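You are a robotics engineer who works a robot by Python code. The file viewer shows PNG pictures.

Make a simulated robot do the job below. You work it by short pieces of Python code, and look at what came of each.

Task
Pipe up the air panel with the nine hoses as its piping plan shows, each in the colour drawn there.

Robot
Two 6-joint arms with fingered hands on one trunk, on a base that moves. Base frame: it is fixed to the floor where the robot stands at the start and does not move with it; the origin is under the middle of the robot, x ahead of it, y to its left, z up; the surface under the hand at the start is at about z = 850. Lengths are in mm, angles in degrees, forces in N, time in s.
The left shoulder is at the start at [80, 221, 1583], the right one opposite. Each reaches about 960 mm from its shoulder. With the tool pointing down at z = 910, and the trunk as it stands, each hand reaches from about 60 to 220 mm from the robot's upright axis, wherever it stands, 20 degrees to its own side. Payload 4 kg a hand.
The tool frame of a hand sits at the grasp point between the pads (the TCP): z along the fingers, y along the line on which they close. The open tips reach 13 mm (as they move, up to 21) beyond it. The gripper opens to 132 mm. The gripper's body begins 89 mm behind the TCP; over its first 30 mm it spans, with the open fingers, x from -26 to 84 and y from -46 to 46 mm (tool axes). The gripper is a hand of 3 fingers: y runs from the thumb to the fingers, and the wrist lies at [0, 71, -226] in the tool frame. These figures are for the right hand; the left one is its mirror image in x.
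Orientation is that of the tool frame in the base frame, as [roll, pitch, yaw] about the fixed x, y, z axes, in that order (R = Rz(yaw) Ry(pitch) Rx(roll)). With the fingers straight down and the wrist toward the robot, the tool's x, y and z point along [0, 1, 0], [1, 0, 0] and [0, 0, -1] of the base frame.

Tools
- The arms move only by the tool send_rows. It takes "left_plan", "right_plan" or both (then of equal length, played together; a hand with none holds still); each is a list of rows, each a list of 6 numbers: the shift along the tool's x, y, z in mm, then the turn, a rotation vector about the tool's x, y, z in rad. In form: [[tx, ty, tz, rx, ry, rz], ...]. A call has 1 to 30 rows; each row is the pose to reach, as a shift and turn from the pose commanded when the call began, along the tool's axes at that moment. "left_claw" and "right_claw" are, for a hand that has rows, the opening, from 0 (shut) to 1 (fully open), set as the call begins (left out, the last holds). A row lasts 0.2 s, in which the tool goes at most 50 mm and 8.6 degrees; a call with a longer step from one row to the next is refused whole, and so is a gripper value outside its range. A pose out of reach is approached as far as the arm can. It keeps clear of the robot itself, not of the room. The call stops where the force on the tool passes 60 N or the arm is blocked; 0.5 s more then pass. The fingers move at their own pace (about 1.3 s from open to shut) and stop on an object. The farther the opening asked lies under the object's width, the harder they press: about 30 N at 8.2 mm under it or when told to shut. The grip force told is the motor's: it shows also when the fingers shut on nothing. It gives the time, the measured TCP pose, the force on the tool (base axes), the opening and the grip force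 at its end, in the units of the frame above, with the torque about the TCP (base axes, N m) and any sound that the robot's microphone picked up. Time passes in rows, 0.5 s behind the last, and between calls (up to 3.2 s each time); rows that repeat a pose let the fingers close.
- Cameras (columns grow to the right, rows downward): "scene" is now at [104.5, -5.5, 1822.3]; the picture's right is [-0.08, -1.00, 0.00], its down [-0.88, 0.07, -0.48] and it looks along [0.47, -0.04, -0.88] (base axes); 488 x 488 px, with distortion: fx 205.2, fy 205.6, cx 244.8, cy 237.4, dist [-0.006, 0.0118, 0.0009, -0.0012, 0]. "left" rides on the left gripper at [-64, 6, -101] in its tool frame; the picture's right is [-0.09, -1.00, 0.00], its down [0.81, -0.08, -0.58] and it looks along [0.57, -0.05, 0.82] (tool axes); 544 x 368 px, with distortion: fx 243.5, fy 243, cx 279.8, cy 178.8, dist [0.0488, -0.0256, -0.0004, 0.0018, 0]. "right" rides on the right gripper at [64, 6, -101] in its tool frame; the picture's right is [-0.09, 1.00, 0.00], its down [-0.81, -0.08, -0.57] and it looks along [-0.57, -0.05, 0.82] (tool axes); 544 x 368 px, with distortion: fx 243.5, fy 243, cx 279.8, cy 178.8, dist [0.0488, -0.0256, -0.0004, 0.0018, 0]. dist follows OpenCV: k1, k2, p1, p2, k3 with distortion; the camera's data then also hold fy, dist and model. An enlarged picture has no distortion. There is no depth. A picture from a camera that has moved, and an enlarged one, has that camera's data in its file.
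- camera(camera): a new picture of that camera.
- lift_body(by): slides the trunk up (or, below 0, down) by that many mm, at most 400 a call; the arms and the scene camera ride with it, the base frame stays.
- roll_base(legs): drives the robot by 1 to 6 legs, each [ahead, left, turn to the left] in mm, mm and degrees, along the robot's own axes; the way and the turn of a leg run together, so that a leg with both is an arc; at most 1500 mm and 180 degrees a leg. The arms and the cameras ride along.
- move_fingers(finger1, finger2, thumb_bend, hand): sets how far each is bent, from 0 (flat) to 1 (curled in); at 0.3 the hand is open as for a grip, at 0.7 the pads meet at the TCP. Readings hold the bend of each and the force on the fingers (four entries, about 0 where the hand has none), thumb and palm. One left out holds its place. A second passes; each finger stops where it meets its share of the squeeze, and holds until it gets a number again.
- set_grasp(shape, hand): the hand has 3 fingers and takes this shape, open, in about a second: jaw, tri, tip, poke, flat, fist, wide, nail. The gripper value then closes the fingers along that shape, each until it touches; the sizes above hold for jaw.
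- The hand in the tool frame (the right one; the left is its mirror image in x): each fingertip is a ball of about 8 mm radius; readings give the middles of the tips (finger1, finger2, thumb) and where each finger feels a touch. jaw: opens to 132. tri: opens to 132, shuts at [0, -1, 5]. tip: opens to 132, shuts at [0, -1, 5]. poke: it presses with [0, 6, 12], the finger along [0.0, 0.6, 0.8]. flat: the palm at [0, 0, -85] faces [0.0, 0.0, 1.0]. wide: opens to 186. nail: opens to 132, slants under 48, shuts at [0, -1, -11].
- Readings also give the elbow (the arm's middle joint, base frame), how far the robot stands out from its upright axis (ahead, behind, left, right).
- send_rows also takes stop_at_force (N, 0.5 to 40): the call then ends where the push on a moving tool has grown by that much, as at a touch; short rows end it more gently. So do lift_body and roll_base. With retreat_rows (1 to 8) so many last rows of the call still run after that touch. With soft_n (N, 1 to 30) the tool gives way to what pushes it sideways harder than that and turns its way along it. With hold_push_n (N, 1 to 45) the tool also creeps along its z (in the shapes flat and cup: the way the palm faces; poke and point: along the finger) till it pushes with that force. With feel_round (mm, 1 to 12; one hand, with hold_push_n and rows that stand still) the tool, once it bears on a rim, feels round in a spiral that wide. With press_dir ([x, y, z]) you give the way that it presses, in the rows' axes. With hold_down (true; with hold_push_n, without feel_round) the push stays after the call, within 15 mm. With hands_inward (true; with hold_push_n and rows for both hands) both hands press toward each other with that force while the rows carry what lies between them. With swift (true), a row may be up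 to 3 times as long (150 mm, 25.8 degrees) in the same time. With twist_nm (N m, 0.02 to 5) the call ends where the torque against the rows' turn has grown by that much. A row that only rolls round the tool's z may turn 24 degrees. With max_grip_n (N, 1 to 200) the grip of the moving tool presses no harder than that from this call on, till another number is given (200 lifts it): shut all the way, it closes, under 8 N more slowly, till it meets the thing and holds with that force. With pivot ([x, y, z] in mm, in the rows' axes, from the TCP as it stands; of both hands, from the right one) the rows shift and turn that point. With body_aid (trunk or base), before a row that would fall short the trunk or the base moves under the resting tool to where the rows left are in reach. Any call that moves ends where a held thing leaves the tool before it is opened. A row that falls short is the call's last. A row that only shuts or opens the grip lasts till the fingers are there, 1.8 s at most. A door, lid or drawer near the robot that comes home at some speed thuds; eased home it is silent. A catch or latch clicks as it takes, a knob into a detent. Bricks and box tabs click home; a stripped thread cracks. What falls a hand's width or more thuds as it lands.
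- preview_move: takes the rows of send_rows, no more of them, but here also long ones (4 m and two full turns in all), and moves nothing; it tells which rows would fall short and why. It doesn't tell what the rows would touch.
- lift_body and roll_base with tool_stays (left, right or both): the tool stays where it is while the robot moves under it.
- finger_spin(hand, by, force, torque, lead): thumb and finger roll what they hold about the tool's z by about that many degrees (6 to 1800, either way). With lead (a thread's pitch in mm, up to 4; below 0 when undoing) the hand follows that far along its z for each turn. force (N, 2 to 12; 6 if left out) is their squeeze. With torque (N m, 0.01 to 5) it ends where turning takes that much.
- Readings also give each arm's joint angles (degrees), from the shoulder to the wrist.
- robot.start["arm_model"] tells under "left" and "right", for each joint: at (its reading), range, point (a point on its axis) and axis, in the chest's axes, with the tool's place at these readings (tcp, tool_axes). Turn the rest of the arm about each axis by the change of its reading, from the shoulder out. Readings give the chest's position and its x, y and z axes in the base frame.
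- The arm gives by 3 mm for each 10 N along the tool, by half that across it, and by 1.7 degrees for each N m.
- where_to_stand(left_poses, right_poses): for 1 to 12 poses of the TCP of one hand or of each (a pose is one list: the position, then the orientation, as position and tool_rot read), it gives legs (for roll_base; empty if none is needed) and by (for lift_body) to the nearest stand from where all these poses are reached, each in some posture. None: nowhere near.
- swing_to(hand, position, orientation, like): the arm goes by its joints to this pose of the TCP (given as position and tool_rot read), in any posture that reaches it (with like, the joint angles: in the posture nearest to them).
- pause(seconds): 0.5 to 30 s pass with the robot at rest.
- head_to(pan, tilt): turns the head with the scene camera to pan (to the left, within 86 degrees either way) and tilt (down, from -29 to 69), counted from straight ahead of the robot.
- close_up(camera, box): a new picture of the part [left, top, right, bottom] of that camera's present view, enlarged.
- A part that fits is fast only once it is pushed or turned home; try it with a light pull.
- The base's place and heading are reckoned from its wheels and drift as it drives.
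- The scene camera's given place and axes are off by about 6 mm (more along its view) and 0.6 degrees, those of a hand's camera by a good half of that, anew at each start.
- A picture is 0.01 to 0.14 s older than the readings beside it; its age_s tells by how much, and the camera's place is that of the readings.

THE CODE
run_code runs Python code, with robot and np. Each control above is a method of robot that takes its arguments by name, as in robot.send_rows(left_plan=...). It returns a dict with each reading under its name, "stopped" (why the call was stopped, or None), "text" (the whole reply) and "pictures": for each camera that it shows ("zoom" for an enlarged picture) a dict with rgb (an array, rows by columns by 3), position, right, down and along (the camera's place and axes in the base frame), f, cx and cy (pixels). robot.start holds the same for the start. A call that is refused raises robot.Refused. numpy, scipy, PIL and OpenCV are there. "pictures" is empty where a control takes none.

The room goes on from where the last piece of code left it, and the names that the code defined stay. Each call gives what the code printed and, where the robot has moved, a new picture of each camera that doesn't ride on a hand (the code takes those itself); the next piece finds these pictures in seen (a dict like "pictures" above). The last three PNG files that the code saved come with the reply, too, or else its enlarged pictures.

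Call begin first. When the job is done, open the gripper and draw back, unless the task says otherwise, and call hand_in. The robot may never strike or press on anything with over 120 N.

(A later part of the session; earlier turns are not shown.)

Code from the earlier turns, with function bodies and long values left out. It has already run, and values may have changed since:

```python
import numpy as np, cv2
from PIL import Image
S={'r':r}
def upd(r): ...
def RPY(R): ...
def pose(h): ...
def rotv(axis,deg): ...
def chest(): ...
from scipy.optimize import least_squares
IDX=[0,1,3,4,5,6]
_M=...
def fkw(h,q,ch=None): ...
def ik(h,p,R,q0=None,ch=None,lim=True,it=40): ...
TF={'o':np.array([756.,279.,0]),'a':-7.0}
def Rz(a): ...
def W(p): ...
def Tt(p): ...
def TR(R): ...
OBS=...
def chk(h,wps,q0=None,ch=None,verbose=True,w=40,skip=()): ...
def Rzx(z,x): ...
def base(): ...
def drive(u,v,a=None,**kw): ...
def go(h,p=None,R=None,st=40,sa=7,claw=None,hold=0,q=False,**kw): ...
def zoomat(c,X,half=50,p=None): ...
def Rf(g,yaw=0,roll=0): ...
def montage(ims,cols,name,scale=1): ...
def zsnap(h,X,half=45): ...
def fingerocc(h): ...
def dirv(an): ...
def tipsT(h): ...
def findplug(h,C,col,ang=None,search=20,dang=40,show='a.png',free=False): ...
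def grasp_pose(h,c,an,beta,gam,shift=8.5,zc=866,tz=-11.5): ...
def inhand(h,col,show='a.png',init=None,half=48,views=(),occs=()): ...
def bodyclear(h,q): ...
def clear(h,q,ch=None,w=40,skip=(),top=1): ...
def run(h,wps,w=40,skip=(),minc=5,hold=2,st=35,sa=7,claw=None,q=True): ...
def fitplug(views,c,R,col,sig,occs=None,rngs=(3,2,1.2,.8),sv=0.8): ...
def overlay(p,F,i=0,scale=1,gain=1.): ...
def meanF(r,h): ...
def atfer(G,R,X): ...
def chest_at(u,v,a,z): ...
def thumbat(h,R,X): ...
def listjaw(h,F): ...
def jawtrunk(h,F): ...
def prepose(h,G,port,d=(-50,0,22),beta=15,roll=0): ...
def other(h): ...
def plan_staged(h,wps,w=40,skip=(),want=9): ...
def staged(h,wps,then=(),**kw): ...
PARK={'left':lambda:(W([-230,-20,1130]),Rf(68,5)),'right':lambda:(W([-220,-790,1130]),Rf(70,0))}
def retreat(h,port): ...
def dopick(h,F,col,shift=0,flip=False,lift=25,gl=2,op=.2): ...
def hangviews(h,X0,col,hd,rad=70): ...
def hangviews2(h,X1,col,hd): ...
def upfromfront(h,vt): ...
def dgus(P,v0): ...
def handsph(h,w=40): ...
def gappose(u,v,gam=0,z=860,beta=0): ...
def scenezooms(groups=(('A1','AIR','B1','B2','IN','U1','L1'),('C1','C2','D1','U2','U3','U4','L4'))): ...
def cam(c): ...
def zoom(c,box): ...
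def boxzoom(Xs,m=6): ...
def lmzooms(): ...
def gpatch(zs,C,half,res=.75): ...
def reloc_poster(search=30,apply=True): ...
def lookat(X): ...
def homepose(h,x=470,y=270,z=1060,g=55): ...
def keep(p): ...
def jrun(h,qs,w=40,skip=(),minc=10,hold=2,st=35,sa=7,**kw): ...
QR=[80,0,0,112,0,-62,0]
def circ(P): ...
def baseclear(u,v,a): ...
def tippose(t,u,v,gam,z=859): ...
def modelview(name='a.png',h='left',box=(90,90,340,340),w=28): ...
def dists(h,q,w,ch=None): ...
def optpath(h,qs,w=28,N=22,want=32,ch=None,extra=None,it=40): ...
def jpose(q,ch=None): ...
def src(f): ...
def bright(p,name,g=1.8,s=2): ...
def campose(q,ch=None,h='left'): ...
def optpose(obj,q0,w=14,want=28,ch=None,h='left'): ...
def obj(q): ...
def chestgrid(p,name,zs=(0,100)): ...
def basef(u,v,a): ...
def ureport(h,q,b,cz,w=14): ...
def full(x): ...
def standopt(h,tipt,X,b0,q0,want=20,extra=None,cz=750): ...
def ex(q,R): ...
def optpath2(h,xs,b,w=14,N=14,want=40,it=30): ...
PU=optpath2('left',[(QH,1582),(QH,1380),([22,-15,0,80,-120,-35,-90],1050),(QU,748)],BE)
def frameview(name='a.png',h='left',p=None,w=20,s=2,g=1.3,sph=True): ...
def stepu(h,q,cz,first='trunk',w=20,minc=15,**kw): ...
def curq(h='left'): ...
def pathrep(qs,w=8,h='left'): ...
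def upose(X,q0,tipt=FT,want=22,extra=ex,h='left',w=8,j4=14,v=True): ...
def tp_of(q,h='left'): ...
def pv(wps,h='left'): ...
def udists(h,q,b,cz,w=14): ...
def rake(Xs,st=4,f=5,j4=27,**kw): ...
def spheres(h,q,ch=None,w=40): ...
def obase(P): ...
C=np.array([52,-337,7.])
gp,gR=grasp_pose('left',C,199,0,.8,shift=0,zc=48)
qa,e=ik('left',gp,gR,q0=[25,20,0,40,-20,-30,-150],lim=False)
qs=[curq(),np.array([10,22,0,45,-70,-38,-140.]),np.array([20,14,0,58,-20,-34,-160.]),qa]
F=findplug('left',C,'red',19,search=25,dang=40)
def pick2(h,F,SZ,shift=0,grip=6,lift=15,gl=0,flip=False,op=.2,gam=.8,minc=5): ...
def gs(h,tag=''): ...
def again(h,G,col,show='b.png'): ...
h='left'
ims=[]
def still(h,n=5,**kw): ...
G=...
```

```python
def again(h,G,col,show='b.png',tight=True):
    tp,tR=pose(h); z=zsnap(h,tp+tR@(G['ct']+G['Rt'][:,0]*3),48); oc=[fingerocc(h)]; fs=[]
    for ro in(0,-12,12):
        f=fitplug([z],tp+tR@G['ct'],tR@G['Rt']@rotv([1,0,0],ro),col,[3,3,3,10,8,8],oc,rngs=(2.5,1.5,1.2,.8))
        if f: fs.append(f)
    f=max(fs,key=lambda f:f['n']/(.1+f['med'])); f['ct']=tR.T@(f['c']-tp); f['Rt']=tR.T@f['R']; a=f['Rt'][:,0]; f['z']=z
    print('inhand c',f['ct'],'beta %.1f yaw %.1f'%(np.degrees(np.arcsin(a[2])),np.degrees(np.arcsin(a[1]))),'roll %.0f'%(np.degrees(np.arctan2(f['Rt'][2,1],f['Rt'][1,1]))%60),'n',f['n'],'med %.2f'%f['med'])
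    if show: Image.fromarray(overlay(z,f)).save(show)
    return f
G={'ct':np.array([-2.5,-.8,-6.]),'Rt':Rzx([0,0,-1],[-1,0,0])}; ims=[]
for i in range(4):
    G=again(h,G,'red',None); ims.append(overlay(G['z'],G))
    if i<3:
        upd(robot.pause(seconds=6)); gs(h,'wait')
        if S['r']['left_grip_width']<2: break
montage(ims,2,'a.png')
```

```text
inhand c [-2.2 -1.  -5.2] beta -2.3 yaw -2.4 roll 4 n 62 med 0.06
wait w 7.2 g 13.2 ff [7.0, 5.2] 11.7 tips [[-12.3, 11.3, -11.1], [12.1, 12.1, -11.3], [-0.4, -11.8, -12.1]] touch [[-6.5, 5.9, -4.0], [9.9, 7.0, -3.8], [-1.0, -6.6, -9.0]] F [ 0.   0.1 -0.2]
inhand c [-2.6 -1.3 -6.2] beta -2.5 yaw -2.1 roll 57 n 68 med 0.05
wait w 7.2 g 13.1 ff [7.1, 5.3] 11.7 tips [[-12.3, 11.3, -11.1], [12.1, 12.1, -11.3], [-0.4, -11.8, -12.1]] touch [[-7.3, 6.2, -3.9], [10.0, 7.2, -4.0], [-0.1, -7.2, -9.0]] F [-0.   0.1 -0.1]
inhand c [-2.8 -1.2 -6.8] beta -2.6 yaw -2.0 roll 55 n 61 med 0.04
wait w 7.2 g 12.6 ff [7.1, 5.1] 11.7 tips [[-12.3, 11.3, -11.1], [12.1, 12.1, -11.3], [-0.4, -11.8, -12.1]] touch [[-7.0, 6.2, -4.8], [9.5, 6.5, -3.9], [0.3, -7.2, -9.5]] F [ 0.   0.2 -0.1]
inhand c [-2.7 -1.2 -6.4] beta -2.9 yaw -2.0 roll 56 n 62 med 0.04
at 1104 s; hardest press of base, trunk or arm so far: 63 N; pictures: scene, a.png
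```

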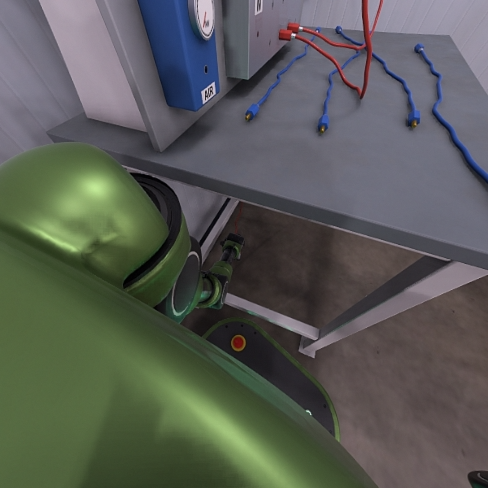

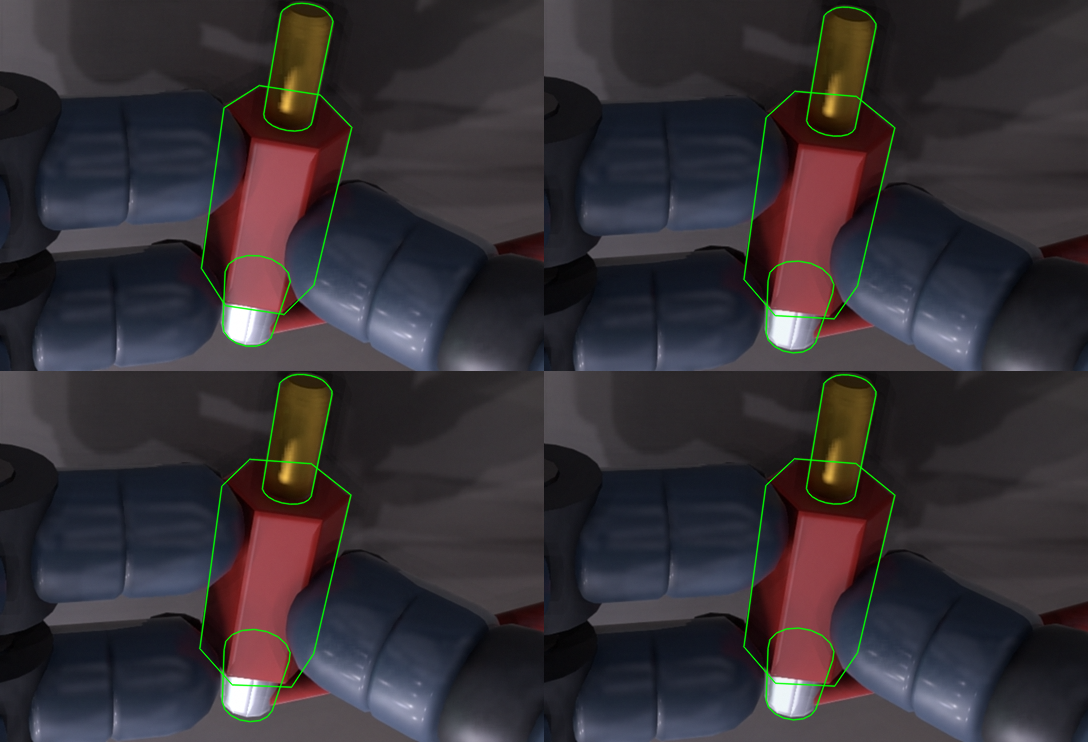

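```python
tp,tR=pose(h); ims=[]
wp=[(tp+Rz(TF['a'])@np.array([-45,55,3.]),tR)]
q,m,e,j,cl=chk(h,wp,w=8,skip=('table',)); print(ureport(h,q,base(),chest()[0][2],8))
stepu(h,curq(),chest()[0][2]) if 0 else None
for cz in(772,800,820):
    ch=chest_at(*base(),cz); q,e=ik(h,*wp[0],ch=ch,lim=False); print(cz,np.round(q),e,ureport(h,q,base(),cz,8))
```

```text
left [   9.1 -283.1   14.9] q [  24.2    3.     0.    65.9  -17.2  -31.8 -154.2] margin 12 err 0.0 jump 5 (31, 'barL', 'fore')
[(28, 'table', 'up'), (31, 'barL', 'fore'), (32, 'base', 'fore'), (43, 'floor', 'tip')]
772 [  24.    3.    0.   66.  -18.  -32. -154.] 0.0025526909139791313 [(28, 'table', 'up'), (31, 'barL', 'fore'), (32, 'base', 'fore'), (42, 'floor', 'tip')]
800 [  24.    6.    0.   57.  -21.  -26. -149.] 0.003549137386115427 [(28, 'table', 'up'), (42, 'floor', 'tip'), (47, 'barL', 'fore'), (55, 'panel', 'up')]
820 [  24.    8.    0.   49.  -26.  -22. -145.] 0.012187427999226529 [(28, 'table', 'up'), (42, 'floor', 'tip'), (50, 'panel', 'up'), (57, 'apron', 'up')]
at 1104 s; hardest press of base, trunk or arm so far: 63 N; pictures: none, as the robot has not moved
```

```python
stepu(h,curq(),788); tp,tR=pose(h)
wp=[(tp+Rz(TF['a'])@np.array([-45,55,0.]),tR)]; chk(h,wp,w=8,skip=('table',))
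r=go(h,*wp[0],st=8,stop_at_force=4,hold=2); gs(h,'drag'); G=again(h,G,'red')
z=zoomat('scene',W([90,-500,0]),60); bright(z,'a.png',1.8,1.5)
```

```text
step (28, 'table', 'up') trunk 787
left [   7.8 -281.9   28.6] q [  24.     2.8    0.    65.9  -17.6  -31.7 -153.7] margin 12 err 0.0 jump 5 (43, 'base', 'fore')
left T [   8.9 -283.3   29.4] F [ 0.4  0.5 -0.1] w 7.8 g 13.4 q [  24    2    0   67  -17  -32 -154]
  stopped: None ['left_mean force: [0.52, 0.18, 0.03]', 'left_touch: [[-7.0, 5.8, -4.1], [9.8, 6.6, -3.3], [0.0, -7.3, -8.9]]', 'right_mean force: [-0.13, -0.13, 0.19]', 'hardest press of base, trunk or arm so far: 63 N', 'stops so far: 1']
drag w 7.8 g 13.4 ff [7.1, 5.1] 11.7 tips [[-12.3, 11.3, -11.1], [12.1, 12.1, -11.3], [-0.4, -11.8, -12.1]] touch [[-7.0, 5.8, -4.1], [9.8, 6.6, -3.3], [0.0, -7.3, -8.9]] F [0.5 0.2 0. ]
inhand c [-2.6 -1.3 -6.3] beta -2.4 yaw -1.9 roll 55 n 61 med 0.04
at 1109 s; hardest press of base, trunk or arm so far: 63 N; pictures: scene, b.png, a.png
```

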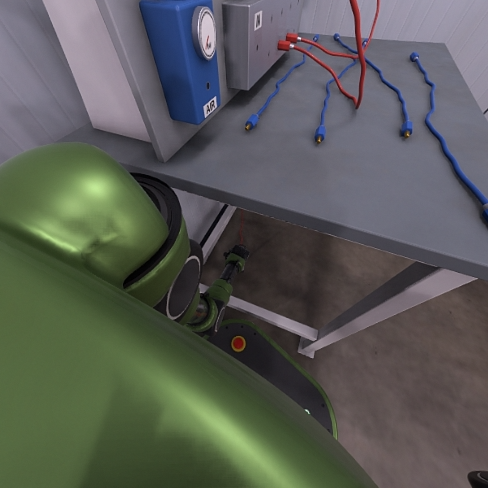

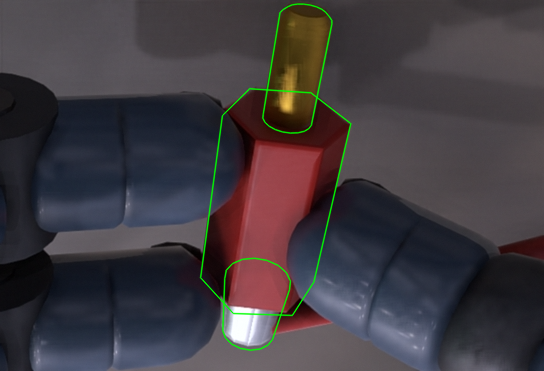

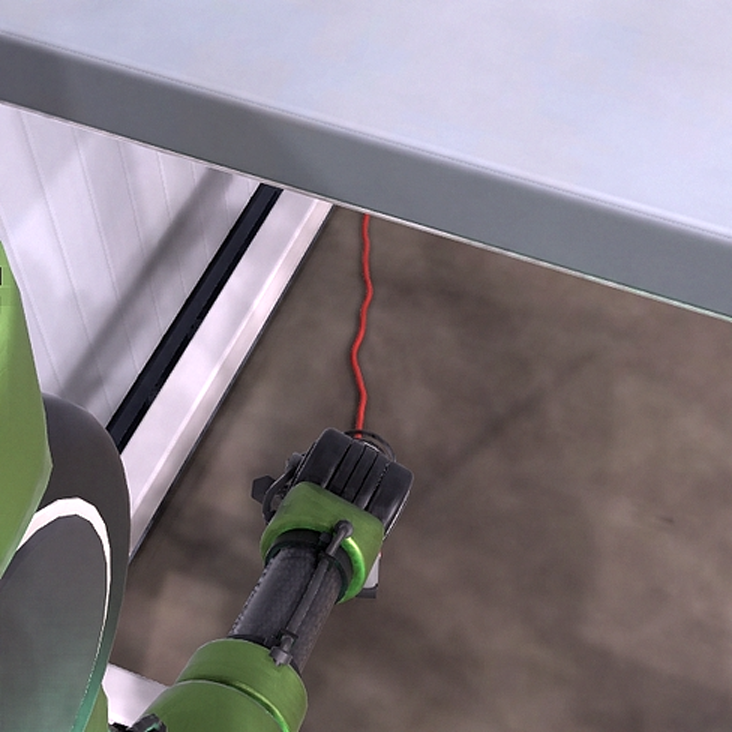

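```python
drive(-290,303,stop_at_force=4); gs(h,'drive')
b=tuple(base()); QH2=np.array([20,-12,0,24,-120,-30,-90.])
print(ureport(h,QH2,b,1582,8))
PX=optpath2(h,[(curq(),chest()[0][2]),([24,3,0,60,-70,-30,-125],900),([22,0,0,49,-120,-33,-90],1085),(PU[3][0],1360),(QH2,1582)],b,w=8,N=15,want=48)
for q,cz in PX: print(TR(fkw(h,q,chest_at(*b,cz))[1])@G['Rt'][:,0],end=' ')
```

```text
base [-286.8  303.1 -110.4] None [571.0, 290.0, 483.0, 712.0]
drive w 7.8 g 12.8 ff [7.1, 5.0] 11.7 tips [[-12.3, 11.3, -11.1], [12.1, 12.1, -11.3], [-0.4, -11.8, -12.1]] touch [[-6.8, 5.1, -4.3], [9.8, 6.3, -3.8], [-0.1, -7.1, -8.5]] F [-0.1 -0.5 -0.2]
[(63, 'table', 'palm'), (86, 'apron', 'palm'), (98, 'panel', 'cam'), (143, 'legRL', 'cam')]
[  24.    1.    0.   64.  -25.  -32. -150.] 844 [ -50. -242.   67.] trunk first [(37, 'table', 'up'), (66, 'apron', 'up')] arm first [(25, 'barL', 'fore'), (36, 'floor', 'tip')]
[  24.    0.    0.   61.  -32.  -31. -145.] 901 [ -37. -215.  106.] trunk first [(47, 'table', 'up'), (74, 'apron', 'up')] arm first [(37, 'table', 'up'), (54, 'barL', 'fore')]
[  23.   -0.    0.   58.  -40.  -31. -141.] 958 [ -25. -187.  146.] trunk first [(58, 'table', 'up'), (84, 'apron', 'up')] arm first [(47, 'table', 'up'), (74, 'apron', 'up')]
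[  23.   -1.    0.   55.  -47.  -31. -136.] 1016 [ -14. -160.  190.] trunk first [(56, 'table', 'up'), (82, 'barL', 'finger')] arm first [(53, 'barL', 'finger'), (61, 'table', 'up')]
[  23.   -2.    0.   53.  -55.  -30. -131.] 1073 [  -4. -134.  235.] trunk first [(53, 'table', 'up'), (75, 'barL', 'finger')] arm first [(28, 'barL', 'finger'), (63, 'table', 'up')]
[  22.   -4.    0.   49.  -62.  -30. -127.] 1129 [  5. -97. 276.] trunk first [(54, 'table', 'elbow'), (80, 'apron', 'elbow')] arm first [(9, 'barL', 'finger'), (65, 'table', 'up')]
[  22.   -5.    0.   46.  -69.  -30. -122.] 1185 [ 13. -60. 319.] trunk first [(50, 'table', 'fore'), (59, 'apron', 'fore')] arm first [(29, 'barL', 'tip'), (71, 'table', 'elbow')]
[  22.   -6.    0.   43.  -76.  -30. -118.] 1241 [ 20. -24. 365.] trunk first [(34, 'table', 'fore'), (47, 'apron', 'fore')] arm first [(73, 'barL', 'finger'), (77, 'table', 'elbow')]
[  21.   -7.    0.   39.  -84.  -30. -113.] 1296 [ 25.  12. 412.] trunk first [(29, 'table', 'fore'), (41, 'apron', 'fore')] arm first [(71, 'table', 'fore'), (85, 'legRL', 'cam')]
[  21.   -9.    0.   36.  -91.  -30. -108.] 1352 [ 30.  47. 461.] trunk first [(20, 'table', 'fore'), (33, 'apron', 'fore')] arm first [(74, 'table', 'fore'), (87, 'panel', 'up')]
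[  21.  -10.    0.   32.  -98.  -30. -104.] 1409 [ 33.  80. 512.] trunk first [(17, 'table', 'fore'), (24, 'apron', 'wrist')] arm first [(74, 'table', 'fore'), (87, 'panel', 'up')]
[  21.  -11.    0.   29. -106.  -30.  -99.] 1466 [ 34. 110. 565.] trunk first [(14, 'table', 'wrist'), (41, 'apron', 'wrist')] arm first [(75, 'table', 'wrist'), (87, 'panel', 'up')]
[  20.  -12.    0.   27. -113.  -30.  -95.] 1524 [ 34. 126. 620.] trunk first [(42, 'table', 'palm'), (62, 'apron', 'palm')] arm first [(69, 'table', 'wrist'), (87, 'panel', 'up')]
[  20.  -12.    0.   24. -120.  -30.  -90.] 1582 [ 32. 141. 675.] trunk first [(44, 'table', 'palm'), (67, 'apron', 'palm')] arm first [(78, 'table', 'cam'), (93, 'panel', 'up')]
[1.  0.3 0. ] [1.  0.3 0.1] [0.9 0.3 0.2] [0.9 0.2 0.3] [0.9 0.2 0.3] [0.9 0.2 0.4] [0.9 0.1 0.5] [0.9 0.1 0.5] [0.8 0.  0.5] [ 0.8 -0.   0.6] [ 0.8 -0.1  0.6] [ 0.8 -0.2  0.6] [ 0.8 -0.2  0.6] [ 0.7 -0.3  0.6] [ 0.7 -0.4  0.6]
at 1111 s; hardest press of base, trunk or arm so far: 63 N; pictures: scene
```

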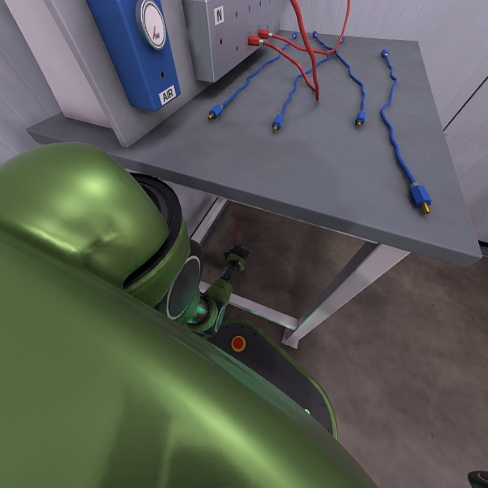

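```python
for i in range(1,5):
    stepu(h,*PX[i],first='trunk',w=8,minc=28)
gs(h); G=again(h,G,'red'); z=zoomat('scene',W([20,-300,100]),75); bright(z,'a.png',1.8,1.5)
```

```text
jrun left 2 (36, 'table', 'up')
left T [ -53.  -244.2   68.8] F [-0.3  0.3  0. ] w 7.8 g 12.8 q [  24    0    0   66  -24  -32 -151]
  stopped: None ['left_touch: [[-7.4, 5.6, -4.0], [10.3, 7.2, -4.5], [-0.1, -7.1, -9.1]]', 'hardest press of base, trunk or arm so far: 63 N', 'stops so far: 1']
step (37, 'table', 'up') trunk 844
jrun left 2 (46, 'table', 'up')
left T [ -40.9 -215.5  105.8] F [-0.1 -0.6 -0.8] w 7.8 g 13.2 q [  24    0    0   63  -32  -32 -146]
  stopped: None ['left_touch: [[-6.2, 5.6, -4.3], [10.2, 7.9, -3.8], [0.0, -6.8, -8.9]]', 'hardest press of base, trunk or arm so far: 63 N', 'stops so far: 1']
step (37, 'table', 'up') trunk 902
jrun left 1 (58, 'table', 'up')
left T [ -28.8 -186.4  145. ] F [-0.1 -0.3 -1.1] w 7.3 g 12.8 q [  24   -1    0   60  -38  -31 -142]
  stopped: None ['left_touch: [[-7.4, 6.1, -3.5], [10.6, 7.1, -3.9], [-0.1, -7.2, -9.4]]', 'hardest press of base, trunk or arm so far: 63 N', 'stops so far: 1']
step (47, 'table', 'up') trunk 957
jrun left 2 (55, 'barL', 'finger')
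left T [ -15.1 -160.8  190.4] F [ 0.1 -0.5  0.2] w 7.1 g 12.8 q [  23   -2    0   56  -47  -31 -136]
  stopped: None ['left_touch: [[-6.8, 6.4, -4.2], [9.4, 7.2, -4.1], [-0.3, -6.5, -10.1]]', 'hardest press of base, trunk or arm so far: 63 N', 'stops so far: 1']
step (54, 'barL', 'finger') trunk 1017
 w 7.1 g 12.8 ff [7.7, 4.6] 11.5 tips [[-12.3, 11.3, -11.1], [12.1, 12.1, -11.3], [-0.4, -11.8, -12.1]] touch [[-6.8, 6.4, -4.2], [9.4, 7.2, -4.1], [-0.3, -6.5, -10.1]] F [ 0.1 -0.5  0.2]
inhand c [-2.4 -1.2 -5.8] beta -3.1 yaw -2.0 roll 55 n 62 med 0.05
at 1124 s; hardest press of base, trunk or arm so far: 63 N; pictures: scene, b.png, a.png
```

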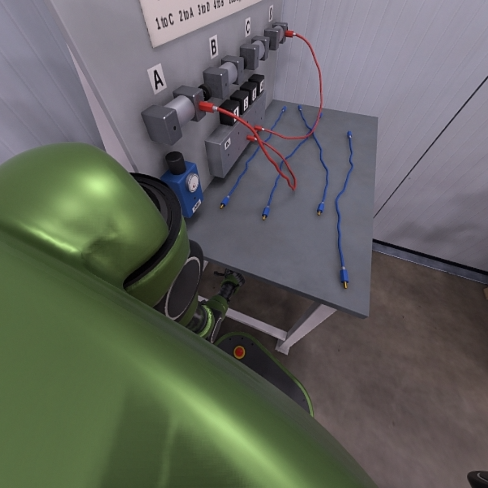

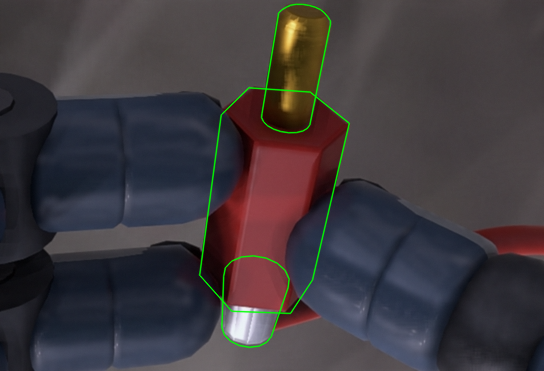

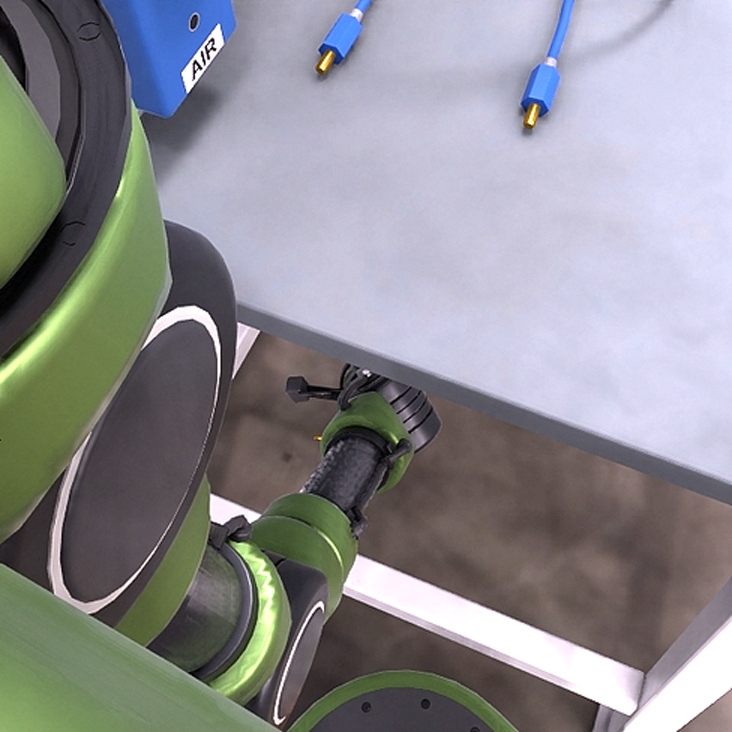

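```python
def brief(r,hs=('left','right')):
    for h_ in hs: print(h_,'T',Tt(r[h_+'_position']),'F',np.round(r[h_+'_ft_force'],1),'w',r[h_+'_grip_width'],'g',r[h_+'_grasp_force'],'q',np.round(r[h_+'_joint angles']).astype(int))
    ex_=[l for l in r['text'].split('\n') if any(k in l for k in('heard','out of reach','leant','stopped in','struck','bump'))]
    if r['stopped'] or ex_: print('  stopped:',r['stopped'],ex_)
for i in range(5,15):
    stepu(h,*PX[i],first='trunk' if i<8 else 'arm',w=8,minc=28)
    if S['r']['left_grip_width']<5: break
gs(h); G=again(h,G,'red'); z=zoomat('scene',W([20,50,400]),75); bright(z,'a.png',1.8,1.5)
```

```text
jrun left 1 (47, 'barL', 'finger')
left T [  -6.3 -136.   233.1] F [-0.3  0.3 -1.5] w 7.1 g 13.0 q [  23   -3    0   54  -54  -30 -132]
step (47, 'barL', 'finger') trunk 1072
jrun left 2 (50, 'barL', 'finger')
left T [  2.5 -96.8 275.9] F [ 0.  -0.8 -0.3] w 7.1 g 12.6 q [  22   -5    0   51  -62  -30 -128]
step (45, 'barL', 'finger') trunk 1129
jrun left 2 (59, 'table', 'fore')
left T [  8.5 -62.  322.2] F [ 0.3  0.3 -0.4] w 7.1 g 13.2 q [  22   -6    0   48  -68  -31 -123]
step (51, 'barL', 'finger') trunk 1185
jrun left 2 (74, 'table', 'fore')
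left T [ 17.5 -25.5 310.3] F [ 0.6 -0.2 -0.8] w 7.3 g 13.0 q [  23   -7    0   44  -75  -30 -120]
step (53, 'table', 'fore') trunk 1240
jrun left 2 (63, 'table', 'fore')
left T [ 22.9  11.8 357. ] F [ 0.9 -0.9 -0.3] w 7.3 g 13.1 q [  23   -8    0   40  -84  -30 -114]
step (52, 'table', 'fore') trunk 1297
jrun left 1 (74, 'table', 'fore')
left T [ 27.8  49.2 407.4] F [ 0.   0.6 -1. ] w 7.3 g 13.4 q [  22  -10    0   38  -91  -30 -109]
step (47, 'table', 'fore') trunk 1352
jrun left 1 (73, 'table', 'fore')
left T [ 27.9  80.2 456.7] F [0.2 0.4 0. ] w 7.3 g 12.7 q [  22  -12    0   35  -97  -29 -106]
step (47, 'table', 'fore') trunk 1408
jrun left 2 (61, 'table', 'wrist')
left T [ 34.2 109.2 507.4] F [ 0.1 -0.2 -0.1] w 7.3 g 12.7 q [  27  -12    0   30 -113  -28  -98]
step (47, 'table', 'wrist') trunk 1466
jrun left 1 (69, 'table', 'wrist')
left T [ 31.2 127.3 561.9] F [-0.1 -0.2 -0.7] w 7.3 g 12.8 q [  20  -12    0   26 -114  -31  -93]
step (50, 'table', 'wrist') trunk 1523
jrun left 1 (78, 'table', 'cam')
left T [ 27.6 141.7 616.1] F [ 1.4 -0.8 -0.4] w 7.3 g 12.5 q [  14  -12    0   24 -113  -31  -91]
step (63, 'table', 'palm') trunk 1583
 w 7.3 g 13.2 ff [6.9, 5.8] 11.9 tips [[-12.3, 11.3, -11.1], [12.1, 12.1, -11.3], [-0.4, -11.8, -12.1]] touch [[-9.0, 5.9, -3.9], [10.4, 5.5, -4.1], [0.3, -6.7, -9.2]] F [-0.4 -0.7 -0.4]
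inhand c [-2.5 -1.2 -6.4] beta -1.2 yaw -1.1 roll 55 n 62 med 0.03
at 1158 s; hardest press of base, trunk or arm so far: 63 N; pictures: scene, b.png, a.png
```

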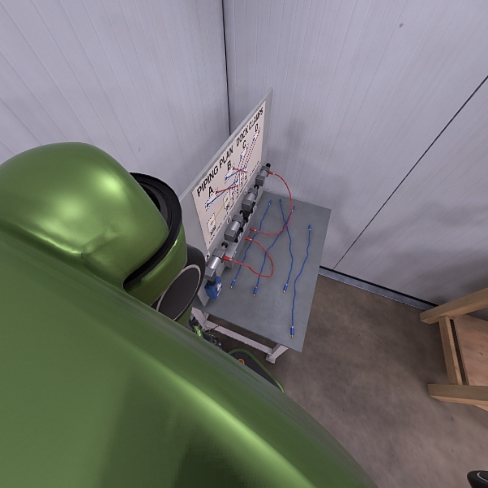

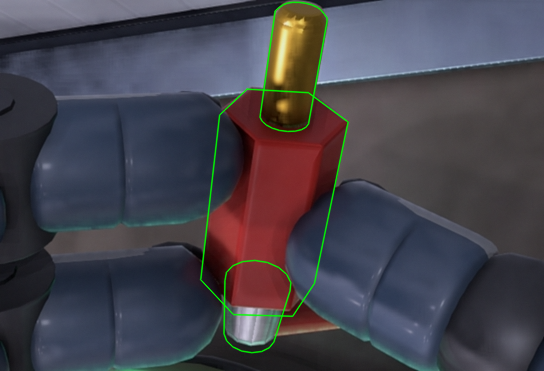

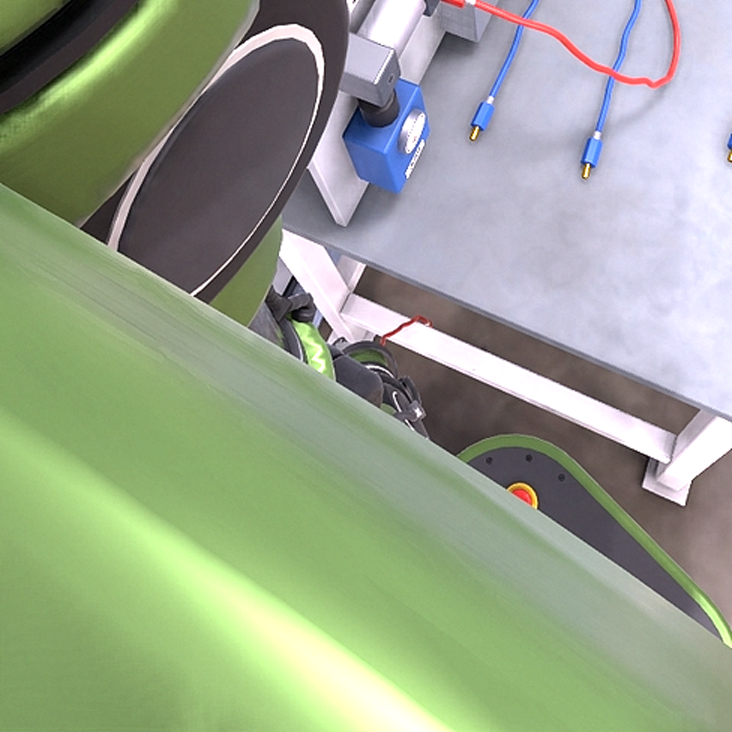

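```python
AZ=857.
drive(-440,335,stop_at_force=4); gs(h,'drive')
QC=np.array([25,20,0,125,0,-50,-90.])
qs=[curq(),np.array([22,-25,0,65,-105,-35,-90.]),np.array([25,-25,0,105,-75,-40,-90.]),np.array([25,-5,0,125,-35,-50,-90.]),QC]
for qa,qb in zip(qs,qs[1:]):
    for f in(.5,1):
        q=qa+(qb-qa)*f; p_,R_,P=fkw(h,q); print(np.round(q),Tt(p_).round(),'pin',TR(R_)@G['Rt'][:,0],clear(h,q,w=8))
```

```text
base [-440.9  328.8 -110.6] None [572.0, 290.0, 369.0, 712.0]
drive w 7.3 g 12.5 ff [6.8, 5.8] 12.0 tips [[-12.3, 11.3, -11.1], [12.1, 12.1, -11.3], [-0.4, -11.8, -12.1]] touch [[-9.0, 6.7, -4.8], [9.9, 5.7, -3.8], [-0.3, -6.5, -9.3]] F [ 0.2 -0.5  0.1]
[  18.  -18.    0.   44. -109.  -33.  -90.] [-124.  106.  706.] pin [ 0.8 -0.1  0.6] (30, 'table', 'finger')
[  22.  -25.    0.   65. -105.  -35.  -90.] [-115.   47.  768.] pin [0.8 0.2 0.6] (-35, 'table', 'finger')
[ 24. -25.   0.  85. -90. -38. -90.] [-117.  -68.  858.] pin [0.8 0.6 0.3] (-5, 'apron', 'finger')
[ 25. -25.   0. 105. -75. -40. -90.] [-124. -157.  980.] pin [ 0.7  0.7 -0.1] (-2, 'body', 'elbow')
[ 25. -15.   0. 115. -55. -45. -90.] [-152. -273. 1100.] pin [ 0.5  0.7 -0.5] (73, 'cyl', 'finger')
[ 25.  -5.   0. 125. -35. -50. -90.] [-199. -350. 1252.] pin [ 0.4  0.4 -0.8] (129, 'panel', 'finger')
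[ 25.   8.   0. 125. -18. -50. -90.] [-252. -412. 1378.] pin [ 0.2  0.2 -1. ] (167, 'panel', 'palm')
[ 25.  20.   0. 125.   0. -50. -90.] [-305. -430. 1523.] pin [ 0.  -0.1 -1. ] (178, 'panel', 'wrist')
at 1164 s; hardest press of base, trunk or arm so far: 63 N; pictures: scene
```

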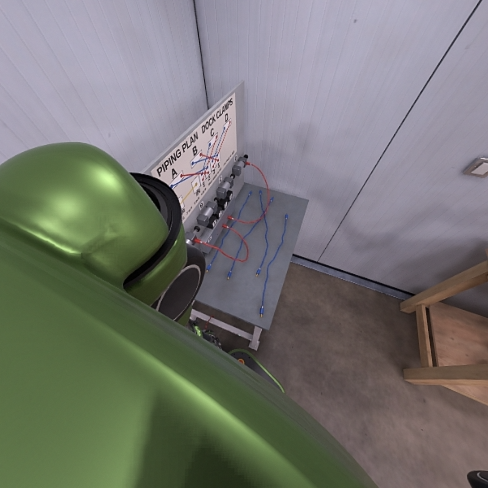

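```python
drive(-700,400,stop_at_force=4); gs(h,'drive')
r=jrun('right',[QR],w=34,minc=30); drive(-700,400,-45,stop_at_force=4); gs(h,'turn')
QC=np.array([5,15,0,130,0,-60,-165.])
qs=[curq(),np.array([10,-15,0,60,-60,-45,-130.]),np.array([5,-5,0,100,-10,-70,-160.]),QC]
for qa,qb in zip(qs,qs[1:]):
    for f in(.5,1):
        q=qa+(qb-qa)*f; p_,R_,P=fkw(h,q); print(np.round(q),Tt(p_).round(),'pin',TR(R_)@G['Rt'][:,0],clear(h,q,w=8))
upd(robot.head_to(pan=25,tilt=58)); upd(robot.pause(seconds=.5))
```

```text
base [-696.   402.5 -110.5] None [572.0, 290.0, 368.0, 713.0]
drive w 7.3 g 13.4 ff [6.6, 5.4] 11.4 tips [[-12.3, 11.3, -11.1], [12.1, 12.1, -11.3], [-0.4, -11.8, -12.1]] touch [[-9.2, 6.3, -3.5], [10.2, 5.2, -4.5], [-0.4, -7.0, -9.4]] F [ 1.   0.5 -1.2]
jrun right 16 (444, 'body', 'elbow')
right T [-1518.5   509.4  1227.3] F [0.3 0.2 0.5] w 33.8 g 0.0 q [ 79   0   0 112   0 -62   1]
base [-703.3  399.8  -45.8] None [290.0, 290.0, 369.0, 827.0]
turn w 7.4 g 12.7 ff [6.8, 5.5] 11.7 tips [[-12.3, 11.3, -11.1], [12.1, 12.1, -11.3], [-0.4, -11.8, -12.1]] touch [[-9.2, 6.2, -4.3], [9.9, 6.0, -3.2], [-0.1, -7.2, -9.0]] F [ 0.3  0.  -0.1]
[  11.  -13.    0.   42.  -86.  -38. -110.] [-346.  584.  711.] pin [0.4 0.6 0.7] (225, 'body', 'elbow')
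[  10.  -15.    0.   60.  -60.  -45. -130.] [-309.  533.  751.] pin [0.3 0.7 0.6] (200, 'body', 'elbow')
[   8.  -10.    0.   80.  -35.  -58. -145.] [-232.  403.  836.] pin [0.3 0.9 0.4] (287, 'body', 'elbow')
[   5.   -5.    0.  100.  -10.  -70. -160.] [-207.  266.  963.] pin [0.4 0.9 0. ] (256, 'table', 'finger')
[   5.    5.    0.  115.   -5.  -65. -162.] [-105.  154. 1155.] pin [ 0.5  0.9 -0.1] (146, 'panel', 'finger')
[   5.   15.    0.  130.    0.  -60. -165.] [ -75.  105. 1384.] pin [ 0.6  0.7 -0.2] (111, 'panel', 'finger')
at 1187 s; hardest press of base, trunk or arm so far: 63 N; pictures: scene
```

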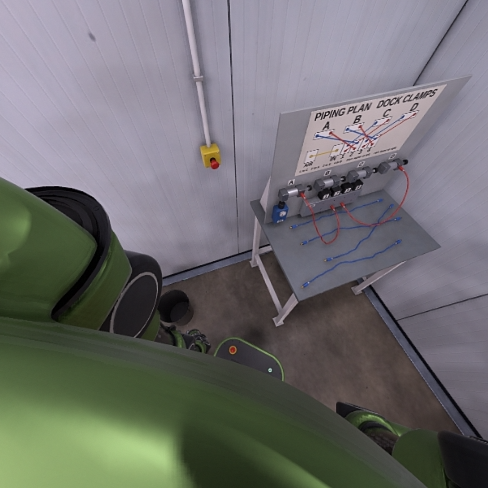

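```python
QC=np.array([5,33,0,138,0,-80,-163.]); print(Tt(fkw(h,QC)[0]),clear(h,QC,w=8))
r=jrun(h,qs[1:3]+[np.array([5,12,0,128,0,-75,-163.]),QC],w=8,minc=40,st=20,sa=5); gs(h); upd(robot.pause(seconds=2))
lookat([-100,0,1200]); reloc_poster(); G=again(h,G,'red'); z=zoomat('scene',pose(h)[0]-[0,0,350],90); bright(z,'a.png',1.2,1.5)
```

```text
[ -95.4  118.8 1539.5] (164, 'panel', 'finger')
jrun left 65 (126, 'panel', 'finger')
left T [ -94.8  118.7 1538.9] F [ 0.2 -0.7 -0.7] w 7.4 g 12.9 q [   5   33    0  139    0  -81 -163]
 w 7.4 g 12.9 ff [6.6, 4.9] 10.8 tips [[-12.3, 11.3, -11.1], [12.1, 12.1, -11.3], [-0.4, -11.8, -12.1]] touch [[-8.2, 6.2, -4.5], [9.6, 6.2, -4.4], [0.3, -7.6, -8.7]] F [ 0.1 -0.1 -0.3]
poster n 9 shift [-12.75, -12.97, -1.2] med 0.14
inhand c [-1.8 -1.6 -4.2] beta -1.7 yaw -1.4 roll 54 n 63 med 0.05
at 1212 s; hardest press of base, trunk or arm so far: 63 N; pictures: scene, b.png, a.png
```

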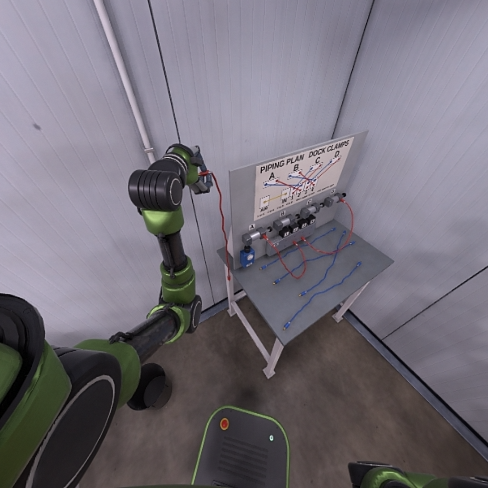

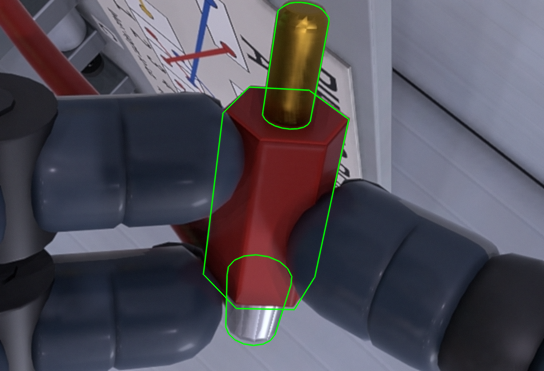

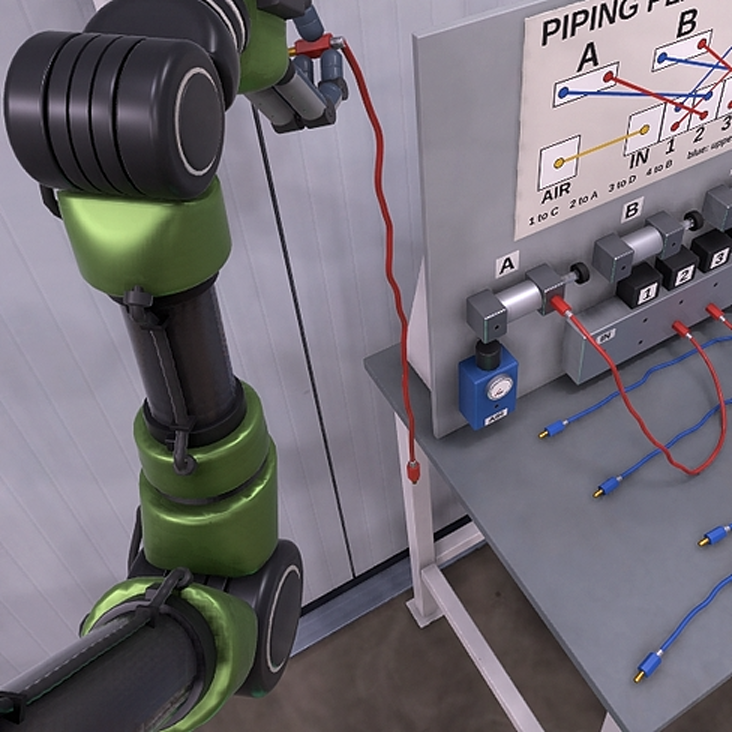

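```python
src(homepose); print({k:(Tt(f()[0]),RPY(TR(f()[1]))) for k,f in PARK.items()})
drive(-980,330,-45); gs(h,'drive')
QRH=np.array([10,10,0,105,0,-100,0.]); print(Tt(fkw('right',QRH)[0]))
r=jrun('right',[QRH],w=34,minc=30)
drive(-980,330,0); lookat([0,-400,1250]); reloc_poster(); print(base()); gs(h); brief(S['r'])
```

```text
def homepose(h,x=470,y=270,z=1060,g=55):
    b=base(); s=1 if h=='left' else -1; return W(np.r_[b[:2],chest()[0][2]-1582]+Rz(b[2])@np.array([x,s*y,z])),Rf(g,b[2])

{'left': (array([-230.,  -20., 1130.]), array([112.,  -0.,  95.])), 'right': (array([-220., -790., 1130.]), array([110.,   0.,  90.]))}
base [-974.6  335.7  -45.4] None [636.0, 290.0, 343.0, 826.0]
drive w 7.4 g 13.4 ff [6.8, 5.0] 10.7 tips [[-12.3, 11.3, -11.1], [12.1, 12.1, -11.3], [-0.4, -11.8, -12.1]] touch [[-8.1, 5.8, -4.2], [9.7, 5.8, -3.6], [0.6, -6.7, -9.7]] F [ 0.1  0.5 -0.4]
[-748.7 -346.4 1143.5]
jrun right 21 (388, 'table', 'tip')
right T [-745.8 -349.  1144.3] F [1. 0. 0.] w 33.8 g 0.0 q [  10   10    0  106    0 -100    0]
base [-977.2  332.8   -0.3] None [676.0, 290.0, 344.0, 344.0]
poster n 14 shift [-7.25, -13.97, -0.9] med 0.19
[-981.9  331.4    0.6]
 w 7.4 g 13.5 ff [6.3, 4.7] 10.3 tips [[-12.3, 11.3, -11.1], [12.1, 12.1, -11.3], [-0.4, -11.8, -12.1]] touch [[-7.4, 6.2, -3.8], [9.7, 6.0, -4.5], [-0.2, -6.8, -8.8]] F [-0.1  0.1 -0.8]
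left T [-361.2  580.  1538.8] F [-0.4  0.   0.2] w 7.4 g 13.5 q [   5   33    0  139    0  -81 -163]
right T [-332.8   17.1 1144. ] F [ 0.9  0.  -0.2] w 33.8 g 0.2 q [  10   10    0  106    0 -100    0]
at 1225 s; hardest press of base, trunk or arm so far: 63 N; pictures: scene, 1087_zoom.png, 1089_zoom.png
```

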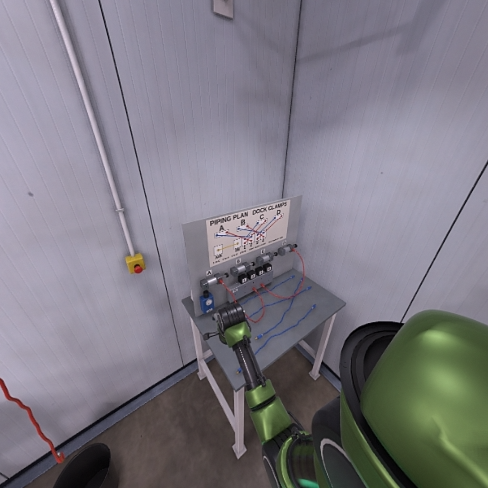

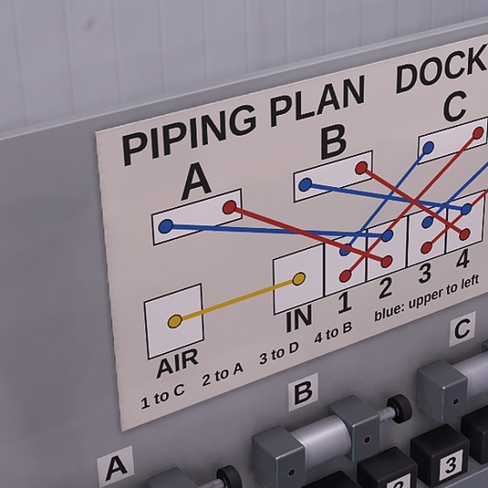

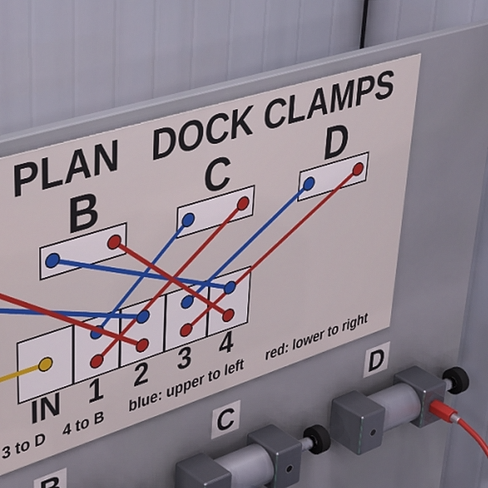

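```python
drive(-965,-400,0); lookat([0,-400,1100]); reloc_poster(); gs(h)
run('right',[(W([-380,-770,1130]),Rf(20,0))],w=34)
for k in('legRL','legRR','barB','barR'): OBS.pop(k,None)
def jopt(h,pt,X,q0,cost=None,ch=None,want=25,w=14,skip=('table',),v=True):
    rng=_M[h]['rng'][IDX]; c,Cc=ch or chest(); ch2=(c+pose(h)[0]-fkw(h,curq(h))[0],Cc)
    def f(x):
        q=full(x); p_,R_,_=fkw(h,q,ch2); Cs,r_,nm=spheres(h,q,(c,Cc),w); P=Tt(Cs)
        D=np.array([OBS[k](P)-r_ for k in OBS if k not in skip])
        return np.r_[(Tt(p_+R_@pt)-X)*5,np.sqrt((np.maximum(want-D,0)**2).sum(1)+1e-6)*2,np.maximum(8-np.minimum(x-rng[:,0],rng[:,1]-x),0)*6,max(0,20-abs(x[4]))*2,max(0,30-x[2])*5,max(0,15-bodyclear(h,q))*3,cost(q,TR(R_)) if cost else [],(x-np.array(q0)[IDX])*.05]
    s=least_squares(f,np.array(q0,float)[IDX],max_nfev=60); q=full(s.x); p_,R_,_=fkw(h,q,ch2)
    if v: print('q',np.round(q),'pt',np.round(Tt(p_+R_@pt)),'z',TR(R_)[:,2].round(2).tolist(),'x',TR(R_)[:,0].round(2).tolist(),clear(h,q,(c,Cc),w,skip))
    return q
def layplan(h,G,u,v0,q0,ch=None,an=88):
    fer=G['ct']-23*G['Rt'][:,0]; out=[]
    for s in np.linspace(0,1,7):
        X=np.array([u,v0+(35-v0)*s,1485-(1485-890)*s])
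        def cost(q,R): 
            a=R@G['Rt'][:,0]; return np.r_[a[2]*60,(R[2,2]+1)*(10+50*s),(a-dirv(an))*(5+60*s**2)]
        q0=jopt(h,fer,X,q0,cost,ch); out.append(q0)
    return out
LP=layplan(h,G,-300,-560,curq(),chest_at(-790,-400,0,1582))
```

```text
base [-962.4 -376.5    0.1] None [676.0, 290.0, 342.0, 346.0]
poster n 14 shift [-0.29, 7.21, -0.16] med 0.06
 w 7.4 g 12.1 ff [6.4, 4.7] 10.3 tips [[-12.3, 11.3, -11.1], [12.1, 12.1, -11.3], [-0.4, -11.8, -12.1]] touch [[-7.2, 5.7, -3.9], [9.8, 6.2, -4.0], [0.9, -7.0, -9.5]] F [-0.  -0.3 -0.8]
UNSAFE right
right [-380. -770. 1130.] q [  19.2   24.9    0.    89.7   -8.8 -133.3  -23.8] margin -18 err 0.0 jump 5 (65, 'wallR', 'wrist')
Traceback (most recent call last):
  File "code184", line 2, in <module>
    run('right',[(W([-380,-770,1130]),Rf(20,0))],w=34)
    ~~~^^^^^^^^^^^^^^^^^^^^^^^^^^^^^^^^^^^^^^^^^^^^^^^
  File "code60", line 6, in run
    if not safe(h,wps,w,skip,minc): raise RuntimeError('unsafe path')
                                    ^^^^^^^^^^^^^^^^^^^^^^^^^^^^^^^^^
RuntimeError: unsafe path
at 1236 s; hardest press of base, trunk or arm so far: 63 N; pictures: scene, 1095_zoom.png, 1097_zoom.png
```

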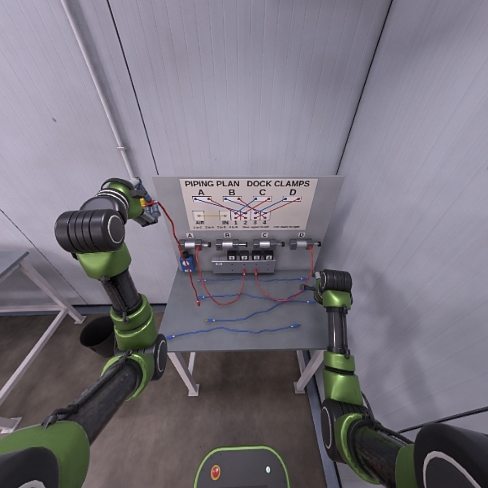

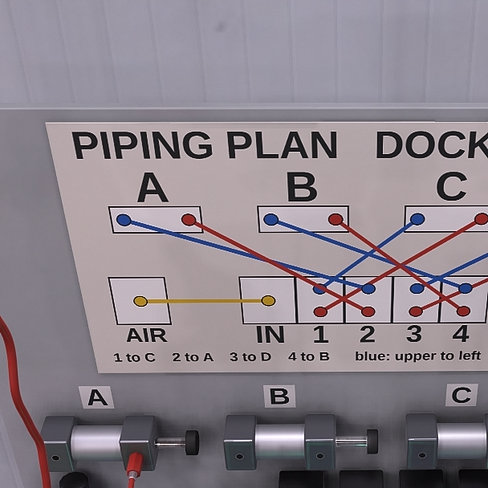

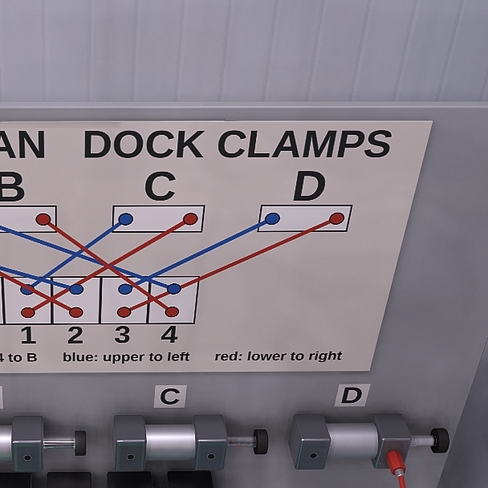

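```python
run('right',[(W([-300,-770,1130]),Rf(42,0))],w=34)
for k in('legRL','legRR','barB','barR'): OBS.pop(k,None)
def jopt(h,pt,X,q0,cost=None,ch=None,want=25,w=14,skip=('table',),v=True):
    rng=_M[h]['rng'][IDX]; c,Cc=ch or chest(); ch2=(c+pose(h)[0]-fkw(h,curq(h))[0],Cc)
    def f(x):
        q=full(x); p_,R_,_=fkw(h,q,ch2); Cs,r_,nm=spheres(h,q,(c,Cc),w); P=Tt(Cs)
        D=np.array([OBS[k](P)-r_ for k in OBS if k not in skip])
        return np.r_[(Tt(p_+R_@pt)-X)*5,np.sqrt((np.maximum(want-D,0)**2).sum(1)+1e-6)*2,np.maximum(8-np.minimum(x-rng[:,0],rng[:,1]-x),0)*6,max(0,20-abs(x[4]))*2,max(0,30-x[2])*5,max(0,15-bodyclear(h,q))*3,cost(q,TR(R_)) if cost else [],(x-np.array(q0)[IDX])*.05]
    s=least_squares(f,np.array(q0,float)[IDX],max_nfev=60); q=full(s.x); p_,R_,_=fkw(h,q,ch2)
    if v: print('q',np.round(q),'pt',np.round(Tt(p_+R_@pt)),'z',TR(R_)[:,2].round(2).tolist(),'x',TR(R_)[:,0].round(2).tolist(),clear(h,q,(c,Cc),w,skip))
    return q
def layplan(h,G,u,v0,q0,ch=None,an=88,z0=1500):
    fer=G['ct']-23*G['Rt'][:,0]; out=[]
    for s in np.linspace(0,1,7):
        X=np.array([u,v0+(35-v0)*s,z0-(z0-890)*s])
        def cost(q,R): 
            a=R@G['Rt'][:,0]; return np.r_[a[2]*60,(R[2,2]+1)*(10+50*s),(a-dirv(an))*(5+60*s**2)]
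        q0=jopt(h,fer,X,q0,cost,ch); out.append(q0)
    return out
LP=layplan(h,G,-300,-560,curq(),chest_at(-790,-400,0,1582))
fer=G['ct']-23*G['Rt'][:,0]; qa=jopt(h,fer,np.array([-320,-500,1540.]),curq(),lambda q,R:np.r_[(R@G['Rt'][:,0])[2]*60,(R[2,2]+1)*10])
```

```text
q [ -54.   48.    0.  116.  -47. -107. -164.] pt [-300. -560. 1500.] z [0.39, -0.04, -0.92] x [-0.01, -1.0, 0.04] (274, 'panel', 'finger')
q [ -44.   30.    0.  130.  -37. -107. -164.] pt [-300. -461. 1398.] z [0.31, -0.03, -0.95] x [0.02, -1.0, 0.04] (255, 'panel', 'finger')
q [ -27.   17.    0.  133.  -19. -106. -164.] pt [-300. -362. 1297.] z [0.11, -0.03, -0.99] x [0.02, -1.0, 0.03] (243, 'panel', 'finger')
q [ -13.   -4.    0.  135.  -14.  -80. -164.] pt [-300. -263. 1195.] z [0.21, -0.01, -0.98] x [0.1, -0.99, 0.04] (246, 'cyl', 'finger')
q [   2.  -19.    0.  125.  -13.  -44. -164.] pt [-300. -163. 1093.] z [0.38, 0.06, -0.92] x [0.22, -0.98, 0.02] (161, 'body', 'elbow')
q [  30.  -12.    0.  103. -136.   43.  -50.] pt [-300.  -64.  992.] z [0.36, -0.05, -0.93] x [-0.04, -1.0, 0.04] (130, 'apron', 'finger')
q [  38.    5.    0.   73. -142.   48.  -56.] pt [-300.   35.  890.] z [0.09, -0.03, -1.0] x [-0.01, -1.0, 0.03] (66, 'apron', 'finger')
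q [ -38.   58.    0.   99.  -32.  -96. -164.] pt [-320. -500. 1540.] z [0.41, -0.05, -0.91] x [-0.02, -1.0, 0.04] (303, 'panel', 'finger')
at 1240 s; hardest press of base, trunk or arm so far: 63 N; pictures: scene
```

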